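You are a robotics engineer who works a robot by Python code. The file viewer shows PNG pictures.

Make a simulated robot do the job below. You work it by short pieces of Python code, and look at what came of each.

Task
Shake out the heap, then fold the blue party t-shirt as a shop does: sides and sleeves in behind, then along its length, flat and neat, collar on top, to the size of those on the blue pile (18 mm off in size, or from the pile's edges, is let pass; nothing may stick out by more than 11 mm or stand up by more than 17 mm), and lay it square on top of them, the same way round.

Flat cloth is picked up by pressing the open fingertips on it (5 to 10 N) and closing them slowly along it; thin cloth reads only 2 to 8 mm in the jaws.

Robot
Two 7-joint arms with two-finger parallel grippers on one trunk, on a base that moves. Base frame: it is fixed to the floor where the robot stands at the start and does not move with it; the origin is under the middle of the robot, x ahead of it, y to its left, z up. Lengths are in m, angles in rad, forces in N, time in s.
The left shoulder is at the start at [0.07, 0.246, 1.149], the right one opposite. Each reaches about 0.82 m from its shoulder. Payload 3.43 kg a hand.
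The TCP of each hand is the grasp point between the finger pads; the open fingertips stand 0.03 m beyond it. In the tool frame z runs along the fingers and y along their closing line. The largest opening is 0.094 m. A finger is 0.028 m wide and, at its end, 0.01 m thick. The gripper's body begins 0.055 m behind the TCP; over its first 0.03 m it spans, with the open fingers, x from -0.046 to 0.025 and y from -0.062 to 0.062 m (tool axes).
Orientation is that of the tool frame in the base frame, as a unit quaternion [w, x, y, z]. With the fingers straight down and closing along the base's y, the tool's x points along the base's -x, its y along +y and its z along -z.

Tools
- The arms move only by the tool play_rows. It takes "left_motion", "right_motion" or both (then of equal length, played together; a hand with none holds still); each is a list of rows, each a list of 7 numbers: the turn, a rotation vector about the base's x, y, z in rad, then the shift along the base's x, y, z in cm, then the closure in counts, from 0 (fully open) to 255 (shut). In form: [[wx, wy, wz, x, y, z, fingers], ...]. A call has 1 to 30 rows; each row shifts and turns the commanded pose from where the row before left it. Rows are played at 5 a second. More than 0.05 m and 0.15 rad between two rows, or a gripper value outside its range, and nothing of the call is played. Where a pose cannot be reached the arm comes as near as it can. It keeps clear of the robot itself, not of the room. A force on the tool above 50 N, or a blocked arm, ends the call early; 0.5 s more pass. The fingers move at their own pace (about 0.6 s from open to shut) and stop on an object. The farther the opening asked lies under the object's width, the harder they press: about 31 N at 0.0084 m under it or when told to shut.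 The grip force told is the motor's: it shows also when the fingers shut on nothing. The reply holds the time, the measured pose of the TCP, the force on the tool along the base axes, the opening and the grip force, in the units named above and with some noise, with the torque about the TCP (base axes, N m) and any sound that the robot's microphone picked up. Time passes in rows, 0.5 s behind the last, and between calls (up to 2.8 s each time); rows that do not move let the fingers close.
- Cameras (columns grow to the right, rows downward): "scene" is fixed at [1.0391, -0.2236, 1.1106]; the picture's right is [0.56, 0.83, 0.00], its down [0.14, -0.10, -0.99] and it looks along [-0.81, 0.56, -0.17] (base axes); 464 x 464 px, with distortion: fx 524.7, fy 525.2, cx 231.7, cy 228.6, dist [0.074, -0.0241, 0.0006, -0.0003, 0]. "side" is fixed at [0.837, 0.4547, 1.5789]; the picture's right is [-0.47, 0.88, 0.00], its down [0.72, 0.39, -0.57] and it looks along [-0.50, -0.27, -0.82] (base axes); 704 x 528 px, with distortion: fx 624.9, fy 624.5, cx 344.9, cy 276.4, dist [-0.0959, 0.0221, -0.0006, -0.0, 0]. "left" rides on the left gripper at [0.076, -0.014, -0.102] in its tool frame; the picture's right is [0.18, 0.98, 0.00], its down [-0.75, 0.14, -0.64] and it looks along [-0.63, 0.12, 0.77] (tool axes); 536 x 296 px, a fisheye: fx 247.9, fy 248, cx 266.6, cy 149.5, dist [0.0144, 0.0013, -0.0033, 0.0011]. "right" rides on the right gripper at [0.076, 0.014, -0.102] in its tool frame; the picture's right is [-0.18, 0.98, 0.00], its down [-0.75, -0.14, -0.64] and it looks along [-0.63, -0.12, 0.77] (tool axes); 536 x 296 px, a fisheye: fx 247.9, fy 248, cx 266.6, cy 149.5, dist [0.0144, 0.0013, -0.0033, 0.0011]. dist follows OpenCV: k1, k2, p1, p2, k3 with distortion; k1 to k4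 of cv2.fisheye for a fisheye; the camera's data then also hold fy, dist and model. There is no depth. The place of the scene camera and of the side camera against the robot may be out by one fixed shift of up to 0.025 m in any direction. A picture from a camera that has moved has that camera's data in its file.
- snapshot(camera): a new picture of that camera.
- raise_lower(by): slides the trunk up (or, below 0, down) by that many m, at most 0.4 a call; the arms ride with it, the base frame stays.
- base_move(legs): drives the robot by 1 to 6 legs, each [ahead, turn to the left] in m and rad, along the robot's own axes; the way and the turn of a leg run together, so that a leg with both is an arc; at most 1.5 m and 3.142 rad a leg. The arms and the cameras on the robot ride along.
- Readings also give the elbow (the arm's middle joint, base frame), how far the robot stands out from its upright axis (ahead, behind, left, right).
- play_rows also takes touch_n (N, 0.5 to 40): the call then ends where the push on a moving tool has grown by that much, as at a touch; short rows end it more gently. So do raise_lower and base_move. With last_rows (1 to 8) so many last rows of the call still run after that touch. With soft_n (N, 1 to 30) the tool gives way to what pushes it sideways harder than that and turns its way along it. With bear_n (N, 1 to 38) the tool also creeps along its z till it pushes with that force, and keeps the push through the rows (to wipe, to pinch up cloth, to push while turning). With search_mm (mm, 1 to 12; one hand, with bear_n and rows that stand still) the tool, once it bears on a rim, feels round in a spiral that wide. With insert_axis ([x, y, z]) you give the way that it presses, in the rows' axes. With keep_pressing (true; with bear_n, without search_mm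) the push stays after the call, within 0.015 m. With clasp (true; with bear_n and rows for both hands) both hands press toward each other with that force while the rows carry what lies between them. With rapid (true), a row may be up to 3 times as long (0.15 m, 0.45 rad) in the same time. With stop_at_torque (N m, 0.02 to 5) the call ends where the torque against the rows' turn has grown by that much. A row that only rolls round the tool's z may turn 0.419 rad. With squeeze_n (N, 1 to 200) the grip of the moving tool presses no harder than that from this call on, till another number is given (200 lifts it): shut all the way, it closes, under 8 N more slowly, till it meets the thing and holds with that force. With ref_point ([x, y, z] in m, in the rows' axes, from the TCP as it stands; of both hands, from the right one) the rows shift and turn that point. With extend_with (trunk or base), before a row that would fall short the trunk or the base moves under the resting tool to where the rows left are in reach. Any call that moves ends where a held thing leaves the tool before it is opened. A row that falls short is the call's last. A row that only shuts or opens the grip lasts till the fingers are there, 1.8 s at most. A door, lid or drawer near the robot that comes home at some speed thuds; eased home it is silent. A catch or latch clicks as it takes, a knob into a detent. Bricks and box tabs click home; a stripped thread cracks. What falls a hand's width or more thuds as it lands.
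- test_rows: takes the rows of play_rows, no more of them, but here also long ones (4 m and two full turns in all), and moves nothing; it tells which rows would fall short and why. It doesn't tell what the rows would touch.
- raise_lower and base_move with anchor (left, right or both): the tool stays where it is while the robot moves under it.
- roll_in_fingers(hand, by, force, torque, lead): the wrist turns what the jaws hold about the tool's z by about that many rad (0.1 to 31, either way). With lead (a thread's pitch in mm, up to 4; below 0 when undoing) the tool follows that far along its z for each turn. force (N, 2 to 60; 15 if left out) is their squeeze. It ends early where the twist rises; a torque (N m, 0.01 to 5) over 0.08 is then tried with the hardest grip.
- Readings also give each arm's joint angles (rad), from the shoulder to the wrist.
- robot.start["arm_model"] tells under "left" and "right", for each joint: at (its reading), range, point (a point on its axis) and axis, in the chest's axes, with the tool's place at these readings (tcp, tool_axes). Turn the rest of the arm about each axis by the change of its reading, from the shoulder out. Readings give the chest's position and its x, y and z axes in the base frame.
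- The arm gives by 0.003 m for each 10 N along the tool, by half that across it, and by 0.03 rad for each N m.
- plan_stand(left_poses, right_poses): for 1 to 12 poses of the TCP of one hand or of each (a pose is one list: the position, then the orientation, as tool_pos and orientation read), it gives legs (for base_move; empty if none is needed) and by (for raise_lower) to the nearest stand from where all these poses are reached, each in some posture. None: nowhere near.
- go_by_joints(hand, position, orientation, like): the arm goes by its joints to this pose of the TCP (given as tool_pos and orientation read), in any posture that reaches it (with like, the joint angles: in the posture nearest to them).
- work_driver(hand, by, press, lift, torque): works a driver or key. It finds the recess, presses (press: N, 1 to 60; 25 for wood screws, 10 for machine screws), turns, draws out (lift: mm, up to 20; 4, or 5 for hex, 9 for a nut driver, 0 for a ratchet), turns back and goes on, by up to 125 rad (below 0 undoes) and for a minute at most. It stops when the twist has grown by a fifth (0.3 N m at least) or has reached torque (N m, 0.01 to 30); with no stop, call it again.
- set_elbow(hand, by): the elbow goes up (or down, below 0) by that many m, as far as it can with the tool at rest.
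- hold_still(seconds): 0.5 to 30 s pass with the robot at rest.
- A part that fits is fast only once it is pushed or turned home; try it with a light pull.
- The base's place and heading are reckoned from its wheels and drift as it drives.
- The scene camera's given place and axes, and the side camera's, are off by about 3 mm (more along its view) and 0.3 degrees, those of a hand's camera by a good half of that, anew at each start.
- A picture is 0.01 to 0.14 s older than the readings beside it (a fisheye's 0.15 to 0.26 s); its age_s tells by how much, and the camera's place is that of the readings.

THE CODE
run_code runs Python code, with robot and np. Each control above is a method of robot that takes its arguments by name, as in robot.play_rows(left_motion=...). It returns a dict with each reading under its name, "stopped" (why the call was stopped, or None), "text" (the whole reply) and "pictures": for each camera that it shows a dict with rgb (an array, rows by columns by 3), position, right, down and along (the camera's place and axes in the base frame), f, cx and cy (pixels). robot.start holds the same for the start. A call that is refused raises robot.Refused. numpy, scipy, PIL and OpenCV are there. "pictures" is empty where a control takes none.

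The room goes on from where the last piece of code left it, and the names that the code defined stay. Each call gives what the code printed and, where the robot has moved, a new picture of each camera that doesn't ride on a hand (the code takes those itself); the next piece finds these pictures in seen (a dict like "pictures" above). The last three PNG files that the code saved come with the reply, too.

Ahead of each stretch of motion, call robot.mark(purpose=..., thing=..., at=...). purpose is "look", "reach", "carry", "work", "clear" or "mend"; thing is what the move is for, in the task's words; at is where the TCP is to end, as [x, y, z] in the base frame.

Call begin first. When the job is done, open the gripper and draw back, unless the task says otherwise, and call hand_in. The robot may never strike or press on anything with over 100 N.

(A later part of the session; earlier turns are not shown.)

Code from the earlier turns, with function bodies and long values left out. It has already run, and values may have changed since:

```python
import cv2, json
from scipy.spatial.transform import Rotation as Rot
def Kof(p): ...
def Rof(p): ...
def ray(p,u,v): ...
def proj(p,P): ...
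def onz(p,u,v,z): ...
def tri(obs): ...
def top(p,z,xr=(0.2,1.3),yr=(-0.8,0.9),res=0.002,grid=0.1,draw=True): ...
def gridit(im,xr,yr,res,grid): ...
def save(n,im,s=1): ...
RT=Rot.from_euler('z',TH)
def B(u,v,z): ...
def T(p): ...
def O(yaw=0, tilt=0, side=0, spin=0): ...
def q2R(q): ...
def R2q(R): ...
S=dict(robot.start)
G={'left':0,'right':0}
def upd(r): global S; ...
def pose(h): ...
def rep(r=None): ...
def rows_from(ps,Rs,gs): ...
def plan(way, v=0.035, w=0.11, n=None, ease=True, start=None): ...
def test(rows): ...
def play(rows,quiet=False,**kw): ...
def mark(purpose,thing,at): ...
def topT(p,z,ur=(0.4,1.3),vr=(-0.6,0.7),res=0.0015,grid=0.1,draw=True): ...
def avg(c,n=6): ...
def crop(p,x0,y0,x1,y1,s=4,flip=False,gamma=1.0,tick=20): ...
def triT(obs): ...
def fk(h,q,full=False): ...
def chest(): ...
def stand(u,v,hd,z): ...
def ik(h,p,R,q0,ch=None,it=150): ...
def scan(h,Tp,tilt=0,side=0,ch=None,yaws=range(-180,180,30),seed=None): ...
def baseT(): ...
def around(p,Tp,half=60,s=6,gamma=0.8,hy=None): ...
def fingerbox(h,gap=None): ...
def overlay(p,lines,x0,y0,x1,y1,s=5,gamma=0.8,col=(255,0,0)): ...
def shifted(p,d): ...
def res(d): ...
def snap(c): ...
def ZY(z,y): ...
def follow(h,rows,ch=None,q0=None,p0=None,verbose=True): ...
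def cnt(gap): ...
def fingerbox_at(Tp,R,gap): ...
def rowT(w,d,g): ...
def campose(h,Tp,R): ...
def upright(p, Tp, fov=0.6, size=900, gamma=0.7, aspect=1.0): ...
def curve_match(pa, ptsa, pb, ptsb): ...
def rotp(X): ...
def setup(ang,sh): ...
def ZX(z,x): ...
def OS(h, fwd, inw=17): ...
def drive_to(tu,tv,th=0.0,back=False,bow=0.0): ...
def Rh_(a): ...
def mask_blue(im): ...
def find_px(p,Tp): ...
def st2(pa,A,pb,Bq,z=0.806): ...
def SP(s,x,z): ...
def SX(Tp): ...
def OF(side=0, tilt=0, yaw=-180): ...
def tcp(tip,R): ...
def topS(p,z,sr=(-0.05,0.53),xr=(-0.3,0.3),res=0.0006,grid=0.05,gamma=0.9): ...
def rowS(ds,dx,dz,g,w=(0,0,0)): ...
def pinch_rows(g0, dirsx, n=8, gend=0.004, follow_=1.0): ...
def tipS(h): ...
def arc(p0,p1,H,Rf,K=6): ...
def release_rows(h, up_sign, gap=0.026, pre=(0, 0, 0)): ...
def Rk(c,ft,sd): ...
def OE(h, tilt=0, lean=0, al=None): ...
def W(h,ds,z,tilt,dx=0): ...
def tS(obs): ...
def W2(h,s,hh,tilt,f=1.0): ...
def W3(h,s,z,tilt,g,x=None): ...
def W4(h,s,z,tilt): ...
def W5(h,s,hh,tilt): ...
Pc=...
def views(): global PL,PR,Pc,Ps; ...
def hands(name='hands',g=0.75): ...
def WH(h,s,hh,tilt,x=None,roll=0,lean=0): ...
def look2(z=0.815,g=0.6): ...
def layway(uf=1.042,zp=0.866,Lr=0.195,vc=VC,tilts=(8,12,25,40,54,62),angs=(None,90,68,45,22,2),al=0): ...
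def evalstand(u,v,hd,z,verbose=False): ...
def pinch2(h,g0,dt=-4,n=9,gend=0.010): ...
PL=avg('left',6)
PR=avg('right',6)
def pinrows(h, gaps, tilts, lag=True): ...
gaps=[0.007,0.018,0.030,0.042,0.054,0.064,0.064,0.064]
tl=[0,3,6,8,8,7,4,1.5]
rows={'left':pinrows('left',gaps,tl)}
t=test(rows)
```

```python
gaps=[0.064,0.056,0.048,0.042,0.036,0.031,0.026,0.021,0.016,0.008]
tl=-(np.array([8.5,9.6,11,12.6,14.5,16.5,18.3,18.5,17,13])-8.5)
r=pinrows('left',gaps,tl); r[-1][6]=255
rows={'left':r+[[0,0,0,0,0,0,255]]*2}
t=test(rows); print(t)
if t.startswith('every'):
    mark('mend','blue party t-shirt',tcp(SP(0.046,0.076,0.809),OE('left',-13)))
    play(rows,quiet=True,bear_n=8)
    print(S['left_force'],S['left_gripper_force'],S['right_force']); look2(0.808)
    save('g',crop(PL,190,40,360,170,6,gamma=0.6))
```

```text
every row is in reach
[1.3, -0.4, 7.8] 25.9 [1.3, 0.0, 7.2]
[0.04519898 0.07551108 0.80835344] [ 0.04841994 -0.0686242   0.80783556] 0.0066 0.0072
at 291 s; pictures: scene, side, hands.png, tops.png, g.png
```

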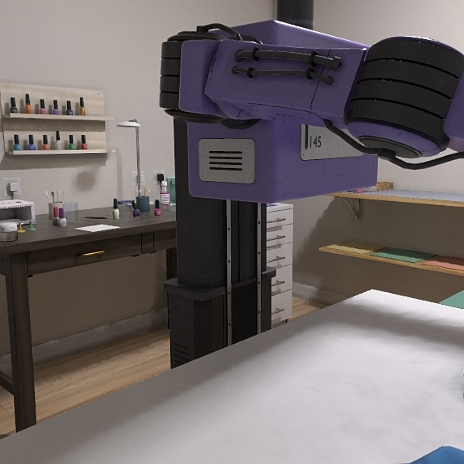

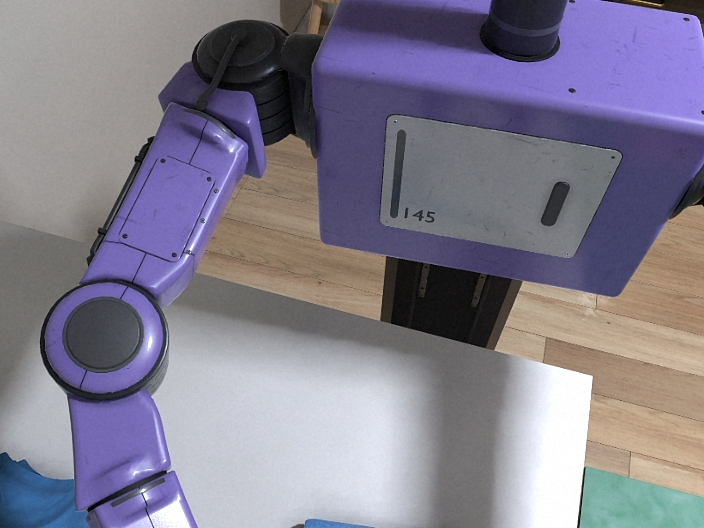

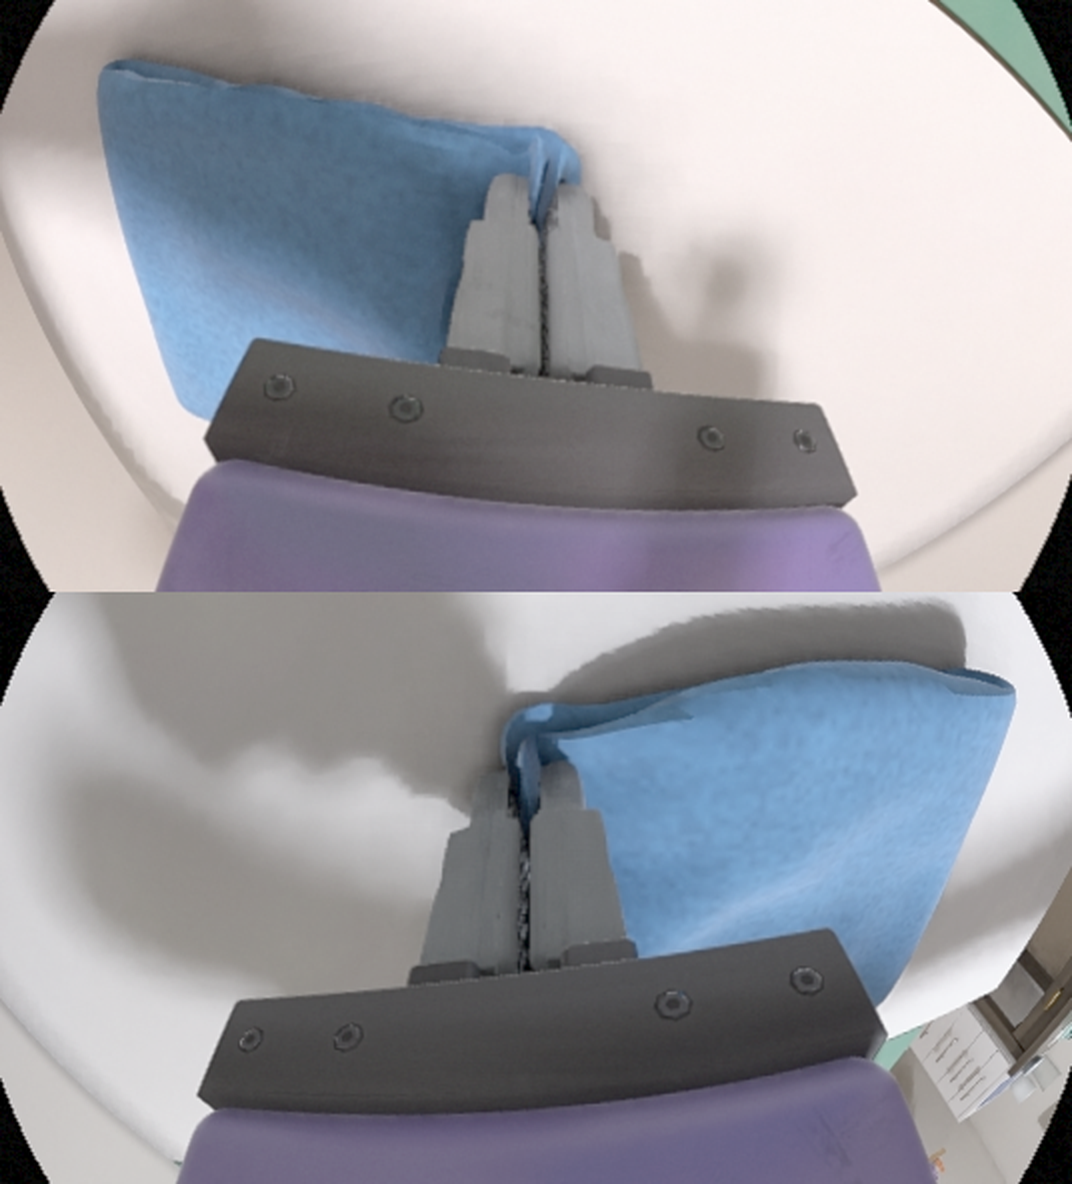

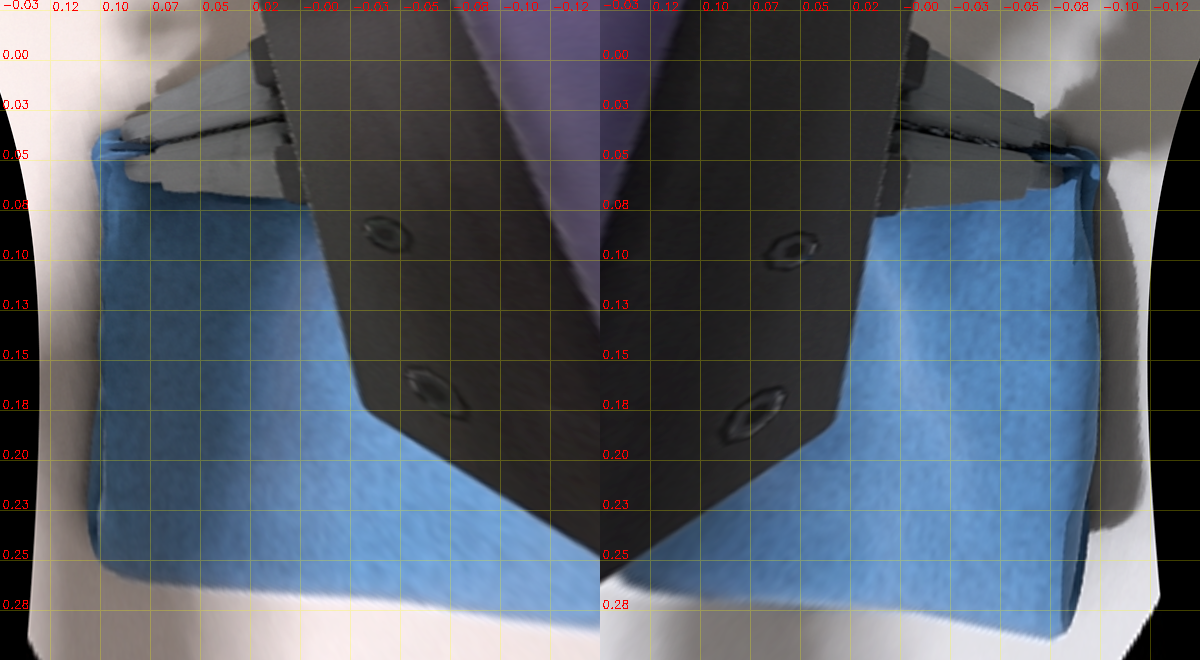

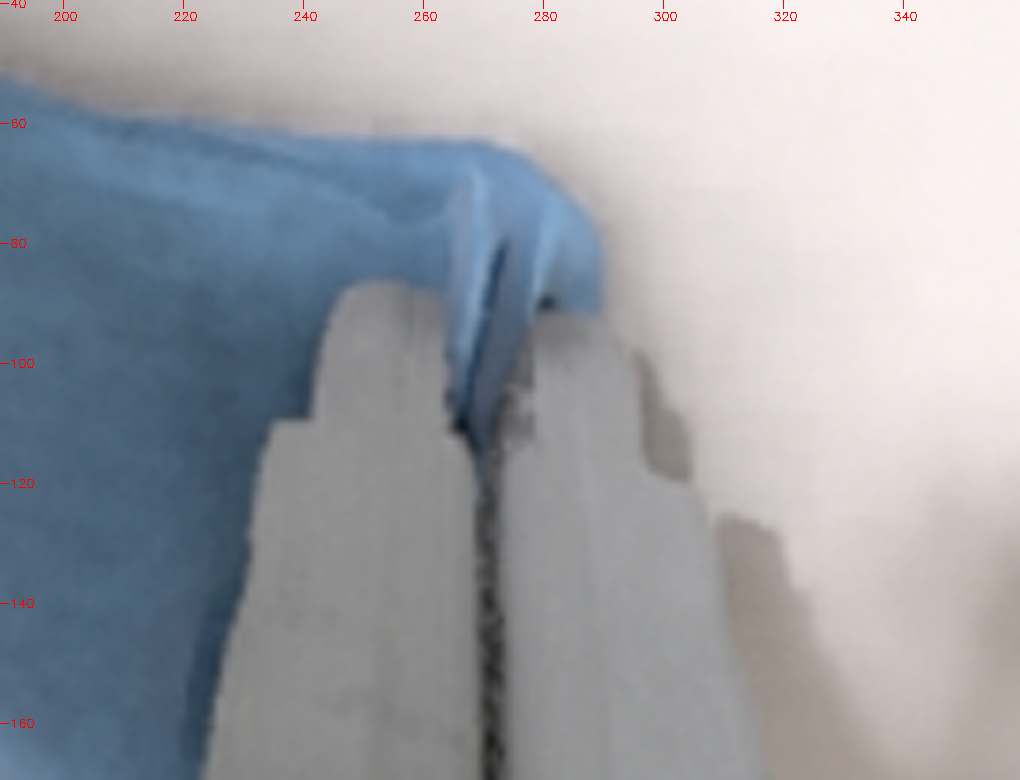

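```python
xl,xr=0.0757,-0.0688
DSR=0.003
def WP(h,s,hh,tilt): return WH(h,s+(DSR if h=='right' else 0),hh,tilt)
way={h:[WP(h,0.052,0.05,-14),WP(h,0.082,0.115,-14)] for h in ['left','right']}
rows=plan(way,v=0.018)
t=test(rows); print(len(rows['left']),t)
if t.startswith('every'):
    mark('carry','blue party t-shirt',way['right'][-1][0])
    play(rows,quiet=True); look2(0.81)
    print(S['left_gripper_force'],S['right_gripper_force'])
    save('g',np.hstack([crop(PL,220,30,340,170,5,gamma=0.6),crop(PR,200,30,320,170,5,gamma=0.55)]))
```

```text
8 every row is in reach
[0.08159226 0.07583432 0.91071204] [ 0.08470999 -0.06945687  0.91139881] 0.0062 0.0064
24.1 21.0
at 293 s; pictures: scene, side, hands.png, tops.png, g.png
```

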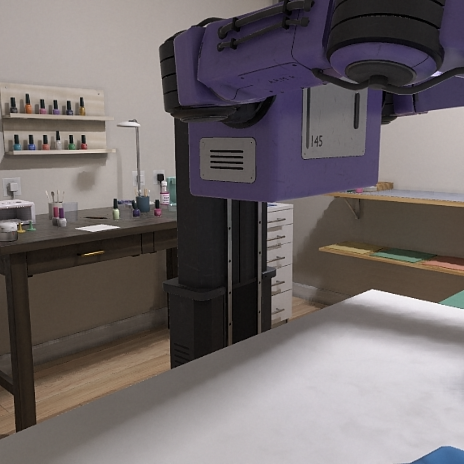

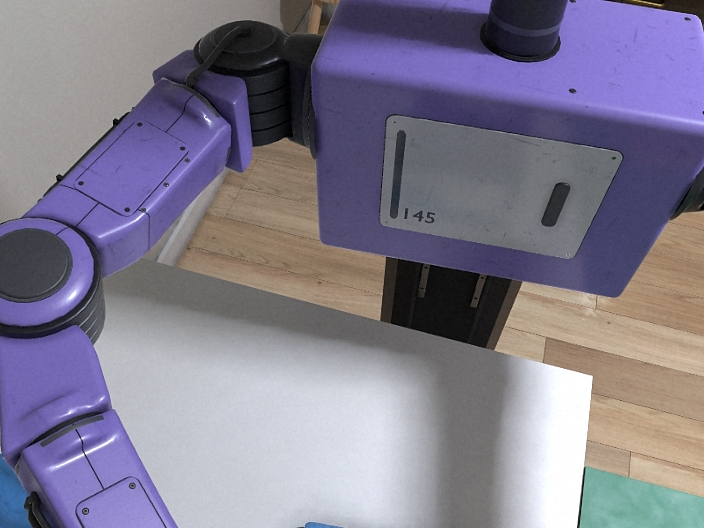

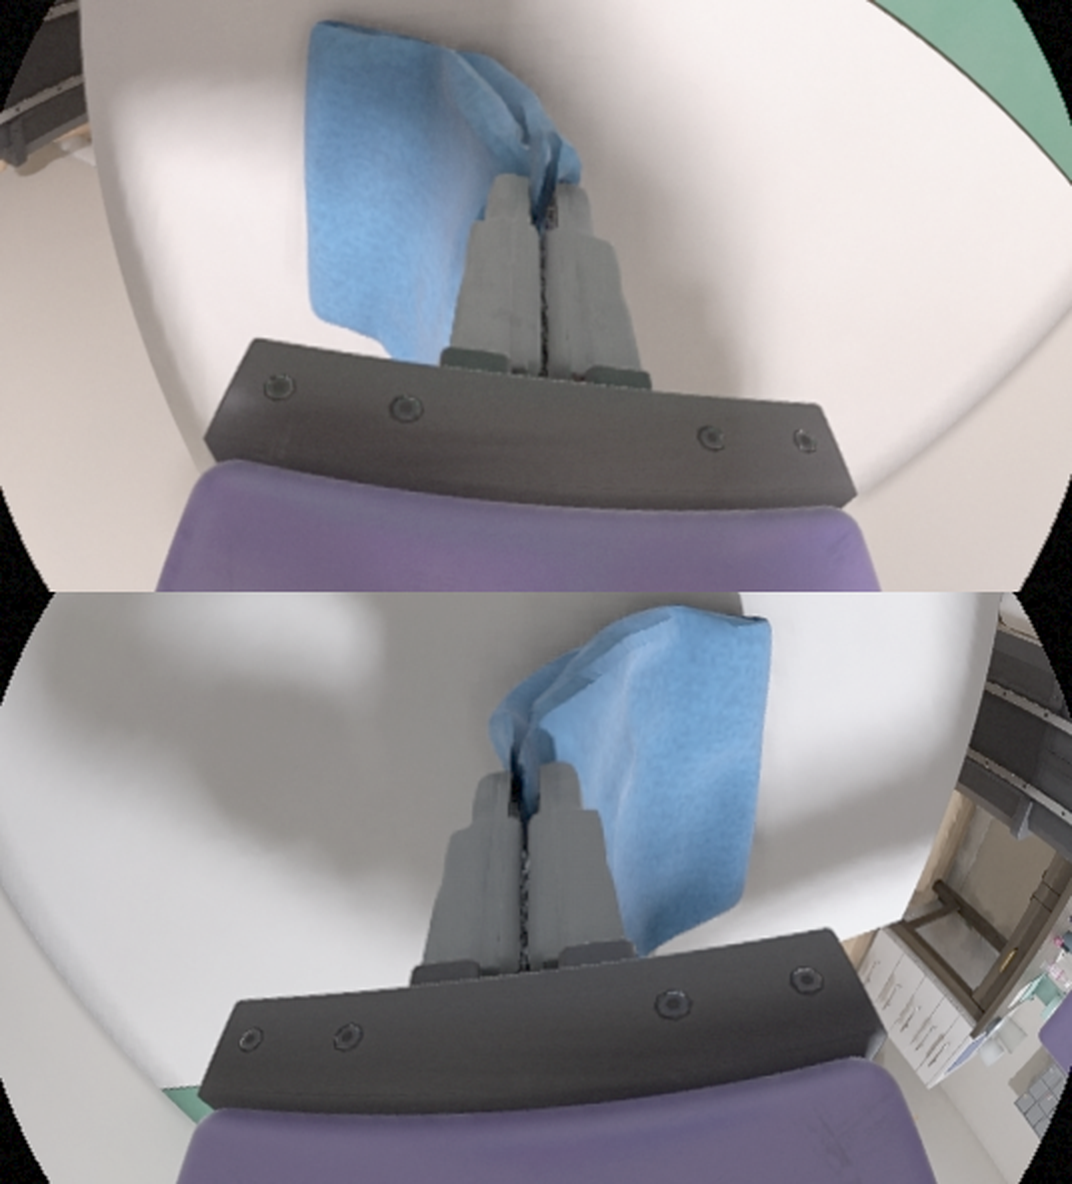

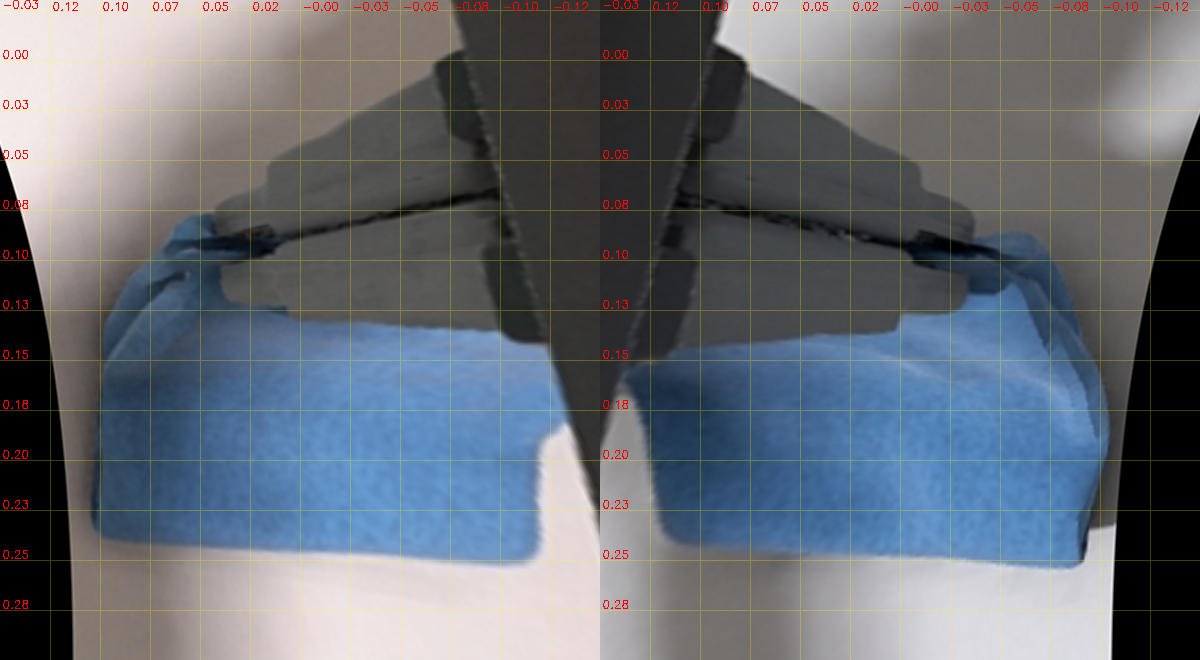

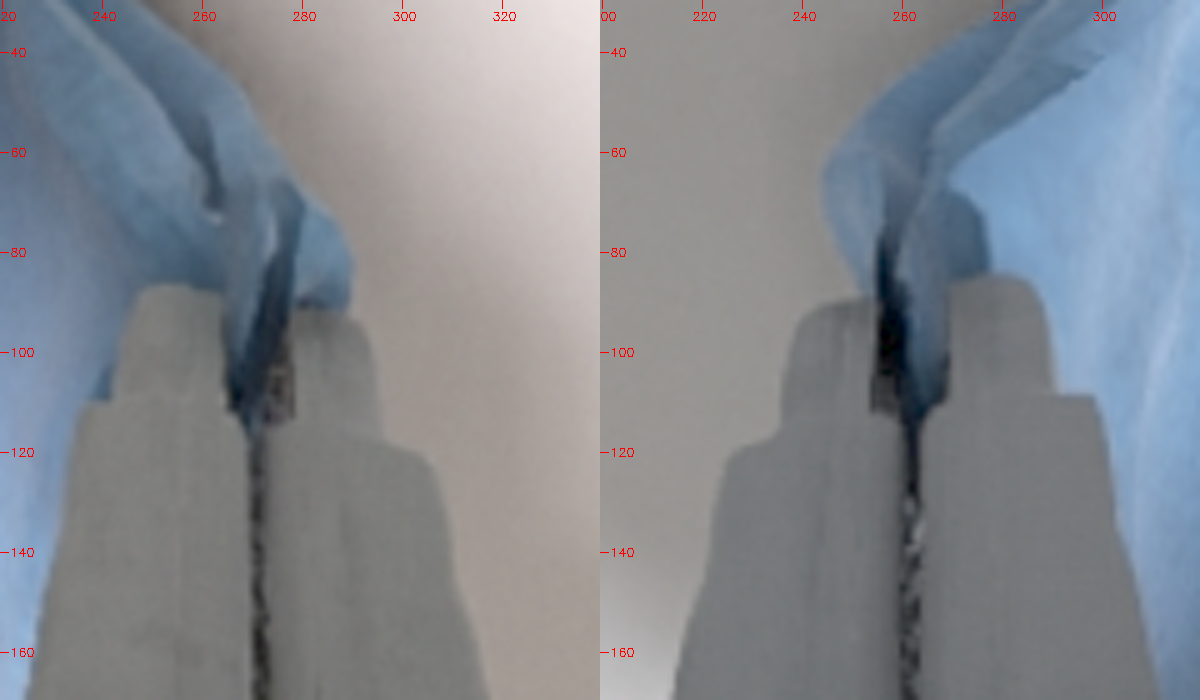

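```python
way={h:[WP(h,0.135,0.180,-10),WP(h,0.185,0.225,-4),WP(h,0.200,0.265,0)] for h in ['left','right']}
rows=plan(way,v=0.02)
t=test(rows); print(len(rows['left']),t)
if t.startswith('every'):
    mark('carry','blue party t-shirt',way['right'][-1][0]+np.array([0,0,0.06]))
    play(rows,quiet=True)
    upd(robot.raise_lower(by=0.06))
    views(); hands(g=0.7)
    print(tipS('left'),tipS('right'),S['left_finger_gap'],S['right_finger_gap'],S['left_gripper_force'],S['right_gripper_force'],S['chest position'],S['stands out'],S['stopped'])
    print(T(S['left_elbow']),T(S['right_elbow']))
```

```text
12 every row is in reach
[0.19947814 0.07548842 1.12440006] [ 0.20291338 -0.06894965  1.12360012] 0.0062 0.0064 24.9 20.8 [0.3171, 0.3498, 1.235] [0.48, 0.27, 0.43, 0.47] None
[0.65456929 0.66371986 1.369     ] [ 0.69645093 -0.10739228  1.33      ]
at 298 s; pictures: scene, side, hands.png
```

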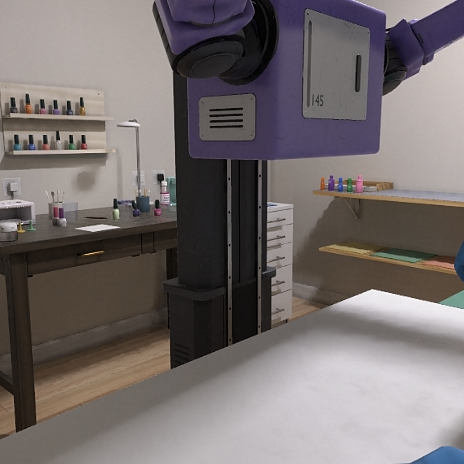

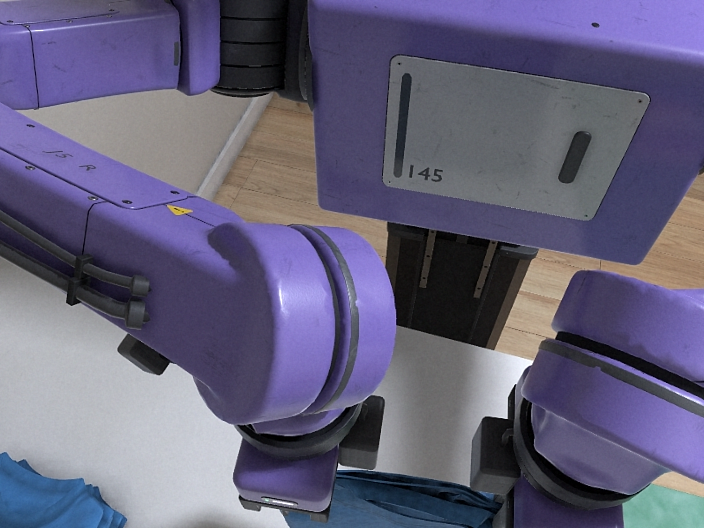

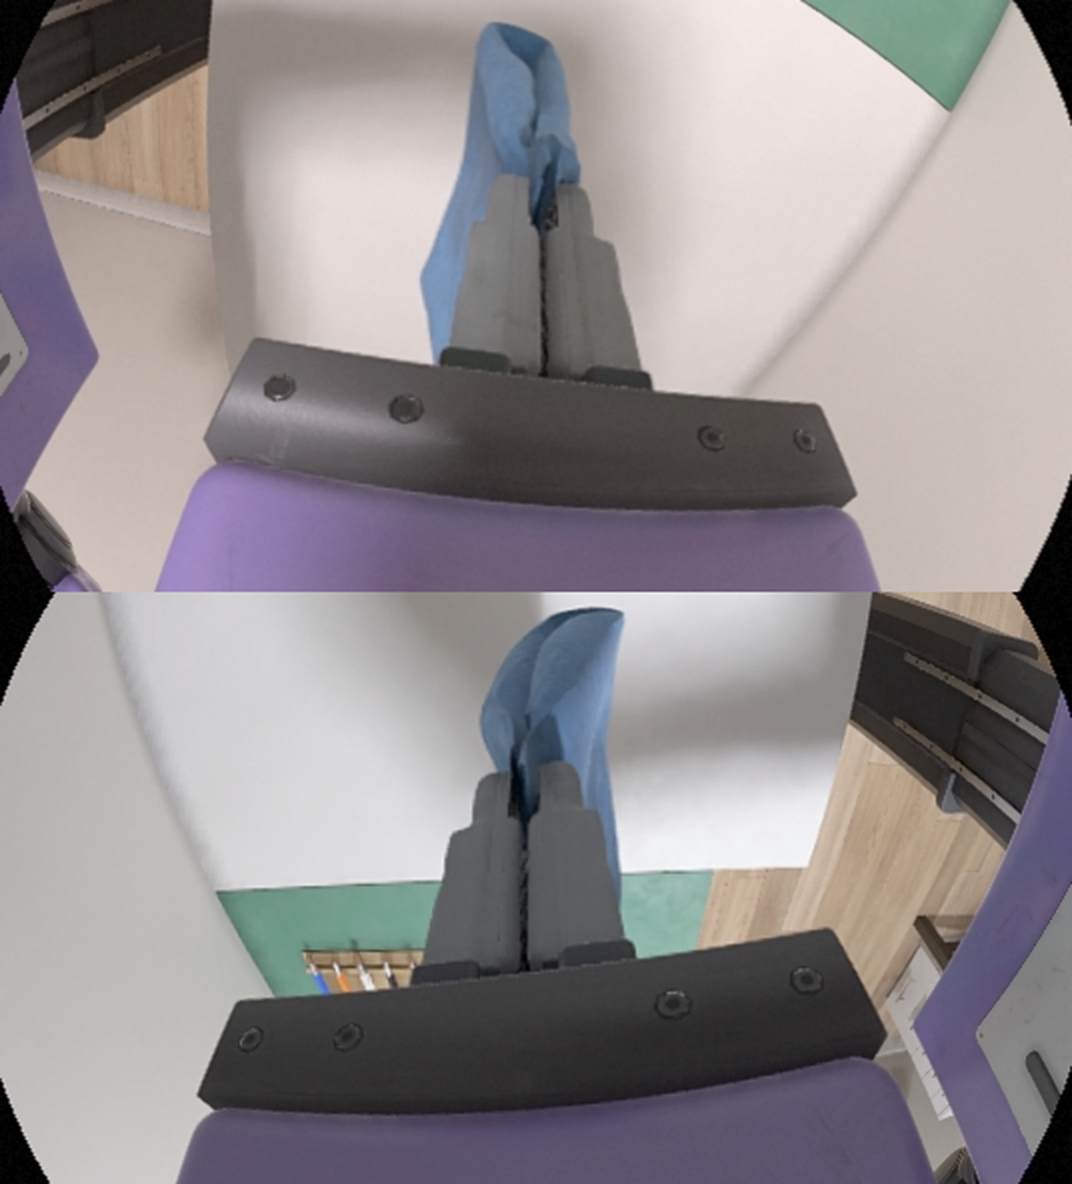

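```python
way=layway()
def pq(tp,R):
    q=R.as_quat(); return [float(x) for x in B(*tp)]+[float(q[3]),float(q[0]),float(q[1]),float(q[2])]
r=robot.plan_stand(left_poses=[pq(*w) for w in way['left']],right_poses=[pq(*w) for w in way['right']])
print(r.get('text'))
def simlegs(legs):
    u,v,a=baseT(); worst=-9; wv=9
    for L,t in legs:
        for k in range(20):
            u+=L/20*np.cos(a+t/40); v+=L/20*np.sin(a+t/40); a+=t/20
            for x,y in [(-0.07,0.12),(-0.07,-0.12),(-0.22,0.12),(-0.22,-0.12)]: worst=max(worst,u+x*np.cos(a)-y*np.sin(a))
            wv=min(wv,v+0.29*np.sin(a)-0.40*np.cos(a)-0.07, v+0.48*np.sin(a)-0.2*np.cos(a))
    return np.round([u,v,np.degrees(a),worst,wv],3)
if r.get('legs'): print(simlegs(r['legs']))
for st in [(0.425,0.09,-17),(0.425,0.07,-15),(0.425,0.05,-14)]:
    print(st,evalstand(*st,1.235,True))
```

```text
legs: [[0.0, -1.405], [0.4562, 0.0], [0.0, 1.405]]
by: 0.0
[ 0.483 -0.168  3.552  0.584 -0.732]
left [ 1.89  0.16  1.28  1.01 -0.75 -1.78  0.09] [0.84 0.24 1.32] 0.0001
left [ 1.85  0.19  1.24  1.13 -0.91 -1.64  0.12] [0.84 0.25 1.31] 0.0001
left [ 2.01  0.25  1.12  1.64 -1.18 -1.48  0.53] [0.83 0.27 1.34] 0.0
left [ 2.08  0.08  0.98  1.92 -1.46 -1.49  1.05] [0.81 0.23 1.36] 0.0003
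left [ 2.   -0.26  0.82  1.93 -1.57 -1.66  1.55] [0.78 0.14 1.33] 0.0
left [ 1.69 -0.37  0.69  1.76 -1.64 -1.93  1.78] [0.78 0.11 1.24] 0.0001
right [1.82 0.17 1.34 0.8  1.29 1.77 1.34] [ 0.68 -0.27  1.3 ] 0.0003
right [1.75 0.27 1.36 0.98 1.25 1.6  1.5 ] [ 0.68 -0.29  1.28] 0.0001
right [1.77 0.67 1.36 1.7  1.02 1.35 1.98] [ 0.6  -0.39  1.28] 0.0001
right [1.68 0.95 1.26 2.16 0.53 1.16 2.43] [ 0.54 -0.43  1.25] 0.0
right [ 1.41  1.07  1.15  2.3  -0.22  1.09  2.84] [ 0.5  -0.44  1.2 ] 0.0001
right [ 0.82  1.06  1.47  2.16 -0.71  1.03  2.97] [ 0.46 -0.43  1.12] 0.0001
(0.425, 0.09, -17) [np.float64(0.0), np.float64(1.01), np.float64(-0.37), np.float64(0.11), np.float64(0.0), np.float64(0.8), np.float64(0.17), np.float64(-0.44)]
left [ 1.89  0.17  1.29  1.04 -0.76 -1.78  0.07] [0.83 0.24 1.32] 0.0001
left [ 1.85  0.2   1.25  1.16 -0.92 -1.63  0.1 ] [0.84 0.25 1.31] 0.0001
left [ 2.    0.27  1.13  1.67 -1.2  -1.48  0.51] [0.83 0.27 1.34] 0.0
left [ 2.07  0.11  0.99  1.96 -1.49 -1.49  1.05] [0.81 0.23 1.36] 0.0
left [ 1.99 -0.23  0.82  1.97 -1.61 -1.68  1.56] [0.79 0.14 1.33] 0.0
left [ 1.71 -0.37  0.68  1.8  -1.67 -1.92  1.8 ] [0.78 0.1  1.25] 0.0
right [1.83 0.22 1.34 0.9  1.27 1.77 1.42] [ 0.69 -0.29  1.3 ] 0.0001
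right [1.76 0.31 1.36 1.06 1.23 1.6  1.57] [ 0.68 -0.32  1.28] 0.0001
right [1.78 0.69 1.35 1.75 1.   1.37 2.04] [ 0.62 -0.4   1.28] 0.0
right [1.69 0.94 1.25 2.19 0.49 1.21 2.49] [ 0.56 -0.45  1.25] 0.0
right [ 1.43  1.05  1.11  2.33 -0.27  1.18  2.87] [ 0.53 -0.46  1.2 ] 0.0001
right [ 0.84  1.05  1.42  2.18 -0.76  1.13  2.97] [ 0.49 -0.45  1.12] 0.0001
(0.425, 0.07, -15) [np.float64(0.0), np.float64(1.04), np.float64(-0.37), np.float64(0.1), np.float64(0.0), np.float64(0.9), np.float64(0.22), np.float64(-0.46)]
left [ 1.89  0.21  1.29  1.09 -0.77 -1.77  0.07] [0.83 0.24 1.32] 0.0
left [ 1.86  0.24  1.25  1.21 -0.93 -1.63  0.09] [0.83 0.25 1.31] 0.0001
left [ 2.    0.32  1.14  1.72 -1.22 -1.48  0.5 ] [0.82 0.27 1.34] 0.0
left [ 2.06  0.16  0.99  2.01 -1.53 -1.51  1.05] [0.81 0.23 1.36] 0.0
left [ 1.97 -0.18  0.82  2.03 -1.65 -1.72  1.58] [0.79 0.14 1.33] 0.0
left [ 1.74 -0.37  0.65  1.86 -1.68 -1.91  1.83] [0.78 0.09 1.26] 0.0
right [1.83 0.22 1.34 0.93 1.27 1.76 1.47] [ 0.7  -0.31  1.3 ] 0.0
right [1.77 0.31 1.36 1.09 1.22 1.6  1.62] [ 0.69 -0.33  1.28] 0.0001
right [1.78 0.67 1.35 1.77 0.98 1.38 2.09] [ 0.63 -0.42  1.28] 0.0
right [1.71 0.91 1.23 2.21 0.46 1.25 2.54] [ 0.58 -0.46  1.25] 0.0
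right [ 1.46  0.99  1.07  2.34 -0.3   1.27  2.9 ] [ 0.55 -0.47  1.2 ] 0.0001
right [ 0.9   1.    1.34  2.19 -0.78  1.23  2.97] [ 0.51 -0.46  1.12] 0.0001
(0.425, 0.05, -14) [np.float64(0.0), np.float64(1.09), np.float64(-0.37), np.float64(0.09), np.float64(0.0), np.float64(0.93), np.float64(0.22), np.float64(-0.47)]
at 298 s; pictures: scene, side
```

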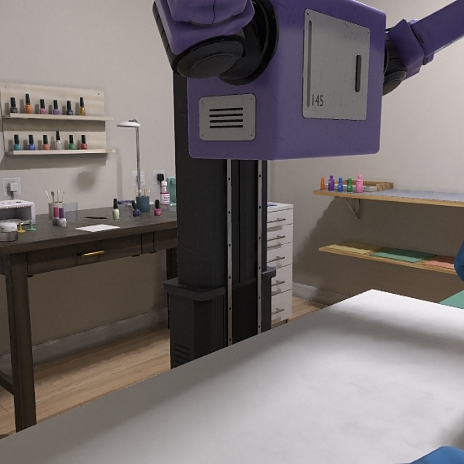

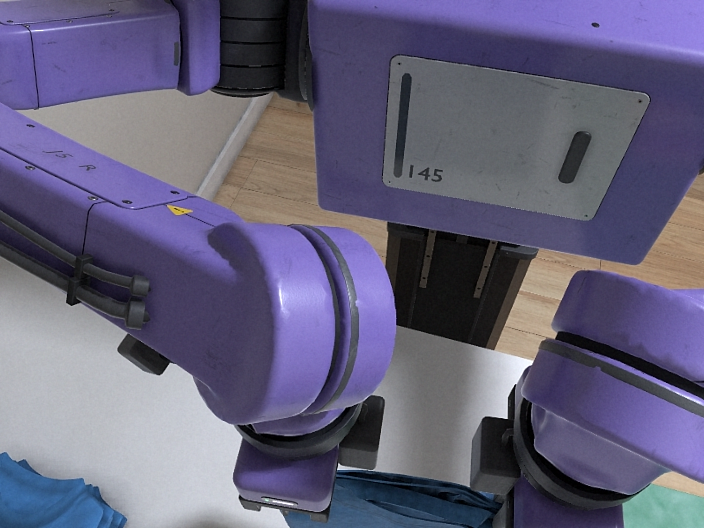

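```python
def rel(way,st):
    u0,v0,a0=baseT(); da=a0-np.radians(st[2]); Rz=Rot.from_euler('z',da); out={}
    for h in way:
        out[h]=[(np.array([u0,v0,0])+Rz.apply(tp-np.array([st[0],st[1],0])),Rz*R) for tp,R in way[h]]
    return out
def full(tilts):
    w=layway(tilts=tilts)
    for h in w:
        tp,R=w[h][-1]; w[h].append((tp+np.array([-0.055,0,0.025]),R))
    return w
for st in [(0.425,0.09,-17),(0.40,0.08,-17),(0.39,0.06,-14),(0.38,0.08,-17),(0.40,0.10,-20)]:
    for tl in [(18,20,30,42,52,58)]:
        way=full(tl)
        rows=plan(rel(way,st),v=0.04)
        print(st,tl,len(rows['left']),test(rows)[:400]); print('   ',[float(x) for x in evalstand(*st,1.235)])
```

```text
(0.425, 0.09, -17) (18, 20, 30, 42, 52, 58) 23 every row is in reach
    [0.0, 1.23, -0.37, 0.11, 0.0, 1.13, 0.35, -0.45]
(0.4, 0.08, -17) (18, 20, 30, 42, 52, 58) 23 every row is in reach
    [0.0, 1.14, -0.36, 0.1, 0.0, 0.93, 0.23, -0.45]
(0.39, 0.06, -14) (18, 20, 30, 42, 52, 58) 23 every row is in reach
    [0.0, 1.07, -0.31, 0.11, 0.0, 0.97, 0.26, -0.47]
(0.38, 0.08, -17) (18, 20, 30, 42, 52, 58) 24 every row is in reach
    [0.0, 1.02, -0.3, 0.12, 0.0, 0.73, 0.12, -0.45]
(0.4, 0.1, -20) (18, 20, 30, 42, 52, 58) 24 every row is in reach
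    [0.0, 1.15, -0.37, 0.1, 0.0, 0.8, 0.14, -0.43]
at 298 s; pictures: scene, side
```

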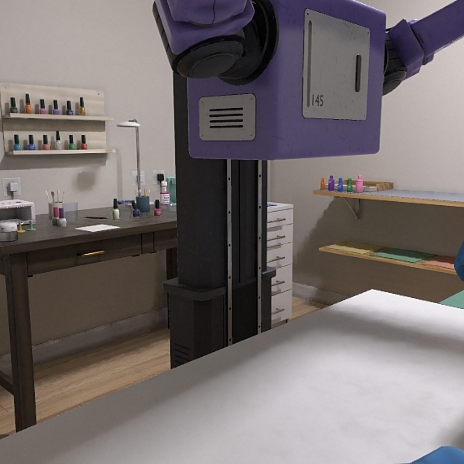

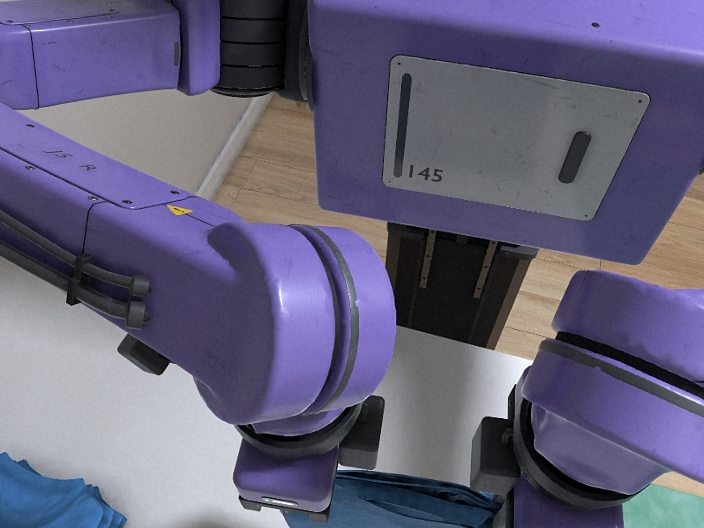

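```python
print(baseT(),S['clock'],S['left_finger_gap'],S['right_finger_gap'])
def legs_to(st,back):
    u0,v0,a0=baseT(); u1,v1=u0-back*np.cos(a0),v0-back*np.sin(a0)
    b=np.arctan2(st[1]-v1,st[0]-u1); d=np.hypot(st[0]-u1,st[1]-v1); bow=np.radians(st[2])-b
    return [[-back,0.0],[0.0,float(b-bow-a0)],[float(d*bow/np.sin(bow)),float(2*bow)]]
ST=(0.40,0.09,-18)
for back in (0.10,0.13,0.16,0.19):
    L=legs_to(ST,back); print(back,np.round(L,3).tolist(),simlegs(L))
```

```text
(np.float64(0.3801400931625554), np.float64(0.27685064487980454), 0.062) 297.7 0.0062 0.0064
0.1 [[-0.1, 0.0], [0.0, -1.719], [0.234, 1.343]] [  0.4     0.09  -18.      0.419  -0.458]
0.13 [[-0.13, 0.0], [0.0, -1.496], [0.246, 1.12]] [  0.4     0.09  -18.      0.371  -0.455]
0.16 [[-0.16, 0.0], [0.0, -1.304], [0.261, 0.928]] [  0.4     0.09  -18.      0.371  -0.453]
0.19 [[-0.19, 0.0], [0.0, -1.14], [0.28, 0.764]] [  0.4     0.09  -18.      0.371  -0.451]
at 298 s; pictures: none, as the robot has not moved
```

```python
L=legs_to(ST,0.17); print(L,simlegs(L))
mark('carry','blue party t-shirt',(0.82,-0.11,1.154))
r=upd(robot.base_move(legs=L)); print(r['stopped'],baseT(),S['left_finger_gap'],S['right_finger_gap'])
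def tipT(h):
    p,R=pose(h); return T(p+R.apply([0,0,0.03])).round(4)
print(tipT('left'),tipT('right'),T(S['right_elbow']))
views(); hands(g=0.7); PLb,PRb=PL,PR
save('tops',np.hstack([topT(p,0.86,(0.74,1.10),(-0.27,0.03),0.0005,0.025) for p in (PL,PR)]))
```

```text
[[-0.17, 0.0], [0.0, -1.246421087066637], [0.2672171862047237, 0.8702618217076576]] [  0.4     0.09  -18.      0.371  -0.452]
None (np.float64(0.4025896696189632), np.float64(0.09300063395533413), -0.321) 0.006 0.0063
[0.8036 0.0088 1.1247] [ 0.7645 -0.1297  1.1239] [ 0.54790538 -0.38672044  1.331     ]
at 307 s; pictures: scene, side, hands.png, tops.png
```

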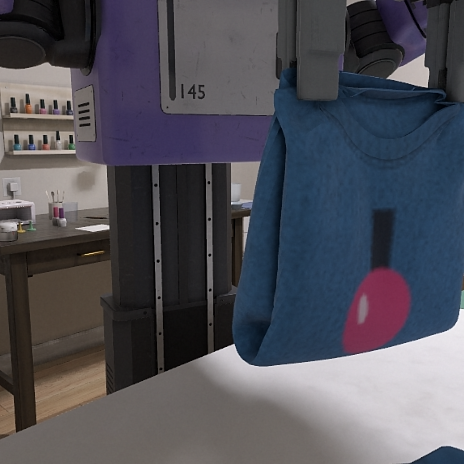

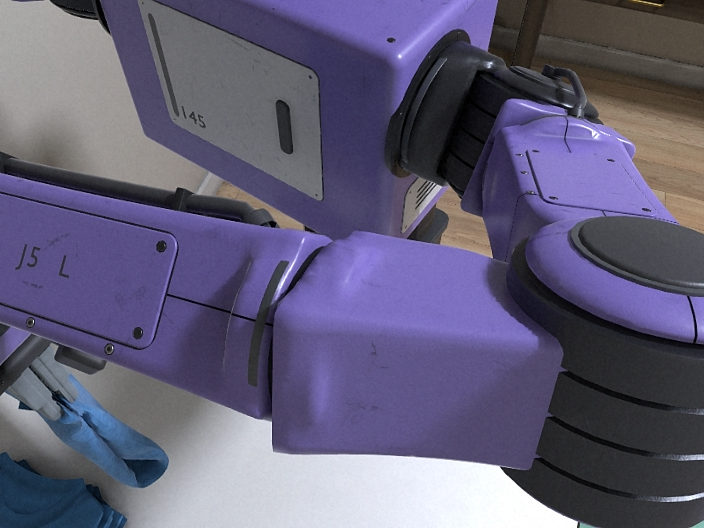

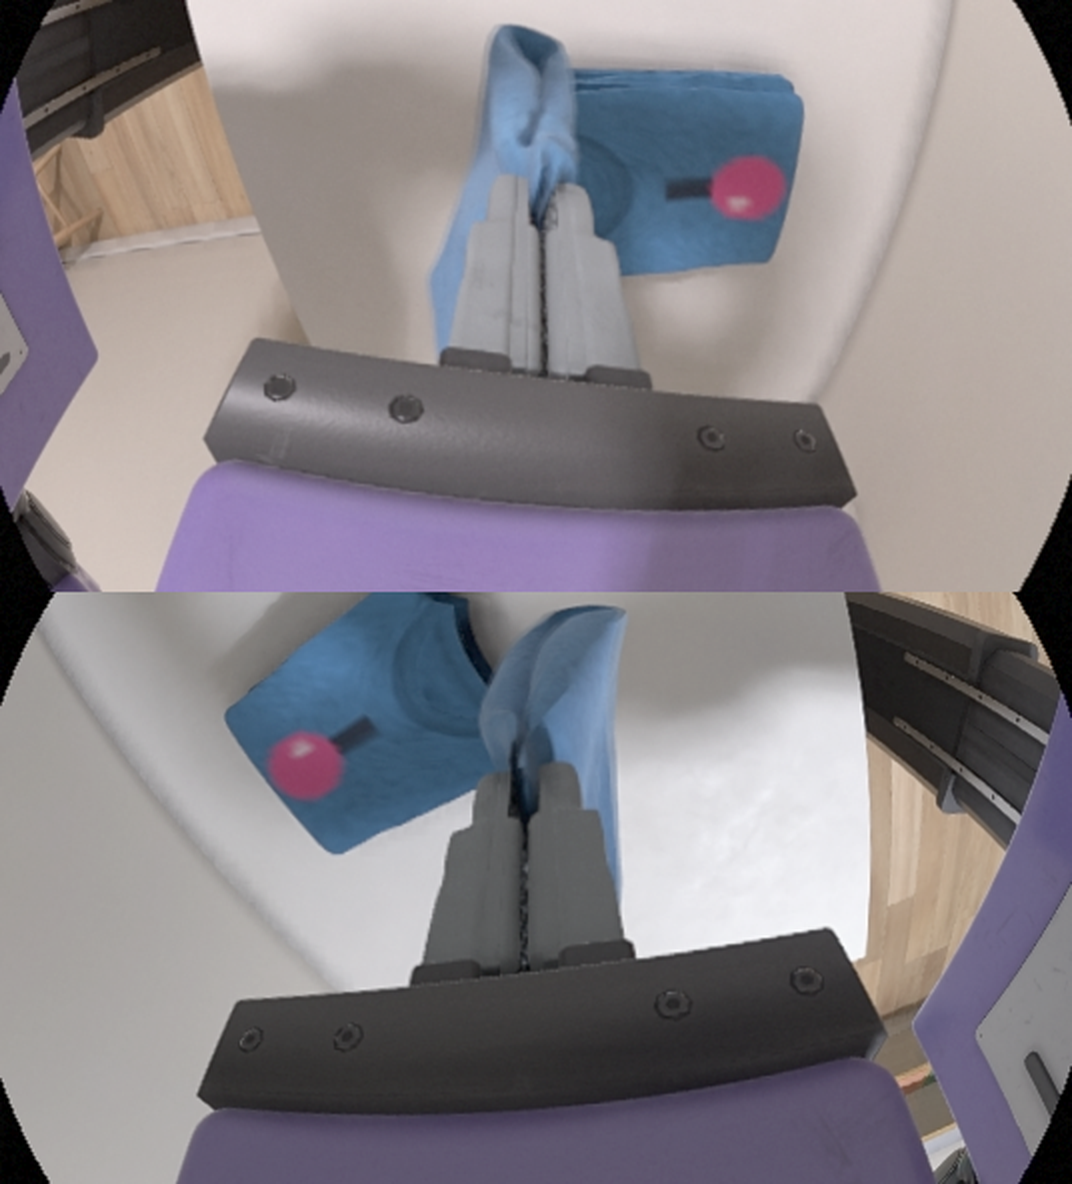

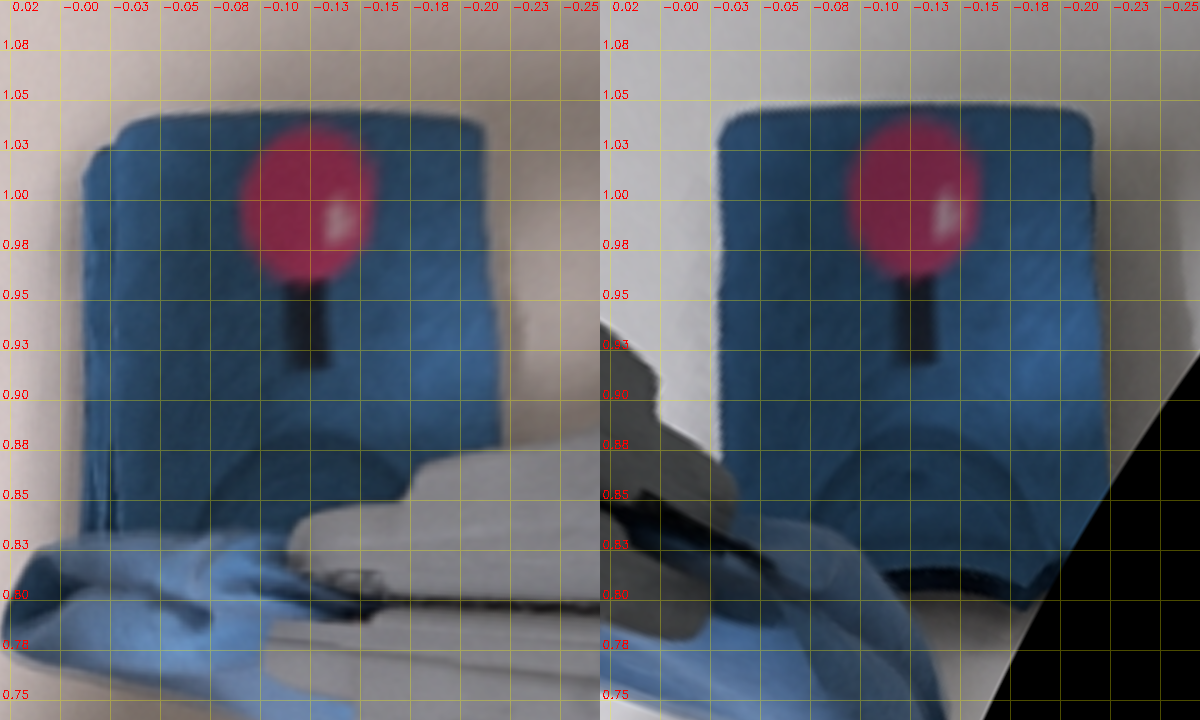

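```python
save('sc',crop(Pc,220,40,464,380,3.6,gamma=0.65))
save('pl',np.vstack([crop(PL,270,20,420,150,5,gamma=0.7),crop(PR,100,0,250,135,5,gamma=0.7)]))
# the hanging shirt rectified on the plane of its front
tl_,tr_=tipT('left'),tipT('right'); c=(tl_+tr_)/2; ex=(tl_-tr_); ex[2]=0; ex/=np.linalg.norm(ex); nf=np.array([ex[1],-ex[0],0])
def front(p,off,res=0.0005):
    xs=np.arange(-0.15,0.15,res); zs=np.arange(0.06,-0.26,-res); Z,X=np.meshgrid(zs,xs,indexing='ij')
    Pw=(c+off*nf+X[...,None]*ex+Z[...,None]*np.array([0,0,1.]))@RT.as_matrix().T
    uv=proj(p,Pw).astype(np.float32); im=cv2.remap(np.ascontiguousarray(p['rgb']),uv[...,0],uv[...,1],cv2.INTER_CUBIC)
    im=(255*(im/255.)**0.65).astype(np.uint8); ov=im.copy()
    for z in np.arange(0.05,-0.26,-0.025):
        r=int((0.06-z)/res); cv2.line(ov,(0,r),(600,r),(255,255,0),1); cv2.putText(ov,'%.3f'%z,(2,r-2),0,0.4,(255,0,0),1)
    for x in np.arange(-0.125,0.15,0.025):
        q=int((x+0.15)/res); cv2.line(ov,(q,0),(q,640),(255,255,0),1); cv2.putText(ov,'%.3f'%x,(q+1,10),0,0.33,(255,0,0),1)
    return cv2.addWeighted(im,0.6,ov,0.4,0)
save('fr',np.hstack([front(Pc,0.008),front(Pc,-0.01)]))
print(c,ex,T(Pc['position']),T(PL['position']),T(PR['position']))
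```

```text
[ 0.78405 -0.06045  1.1243 ] [0.27169121 0.96238448 0.        ] [ 0.97980618 -0.42824511  1.0971981 ] [0.80686622 0.08613959 1.2571    ] [ 0.73008184 -0.19894561  1.2567    ]
at 307 s; pictures: sc.png, pl.png, fr.png
```

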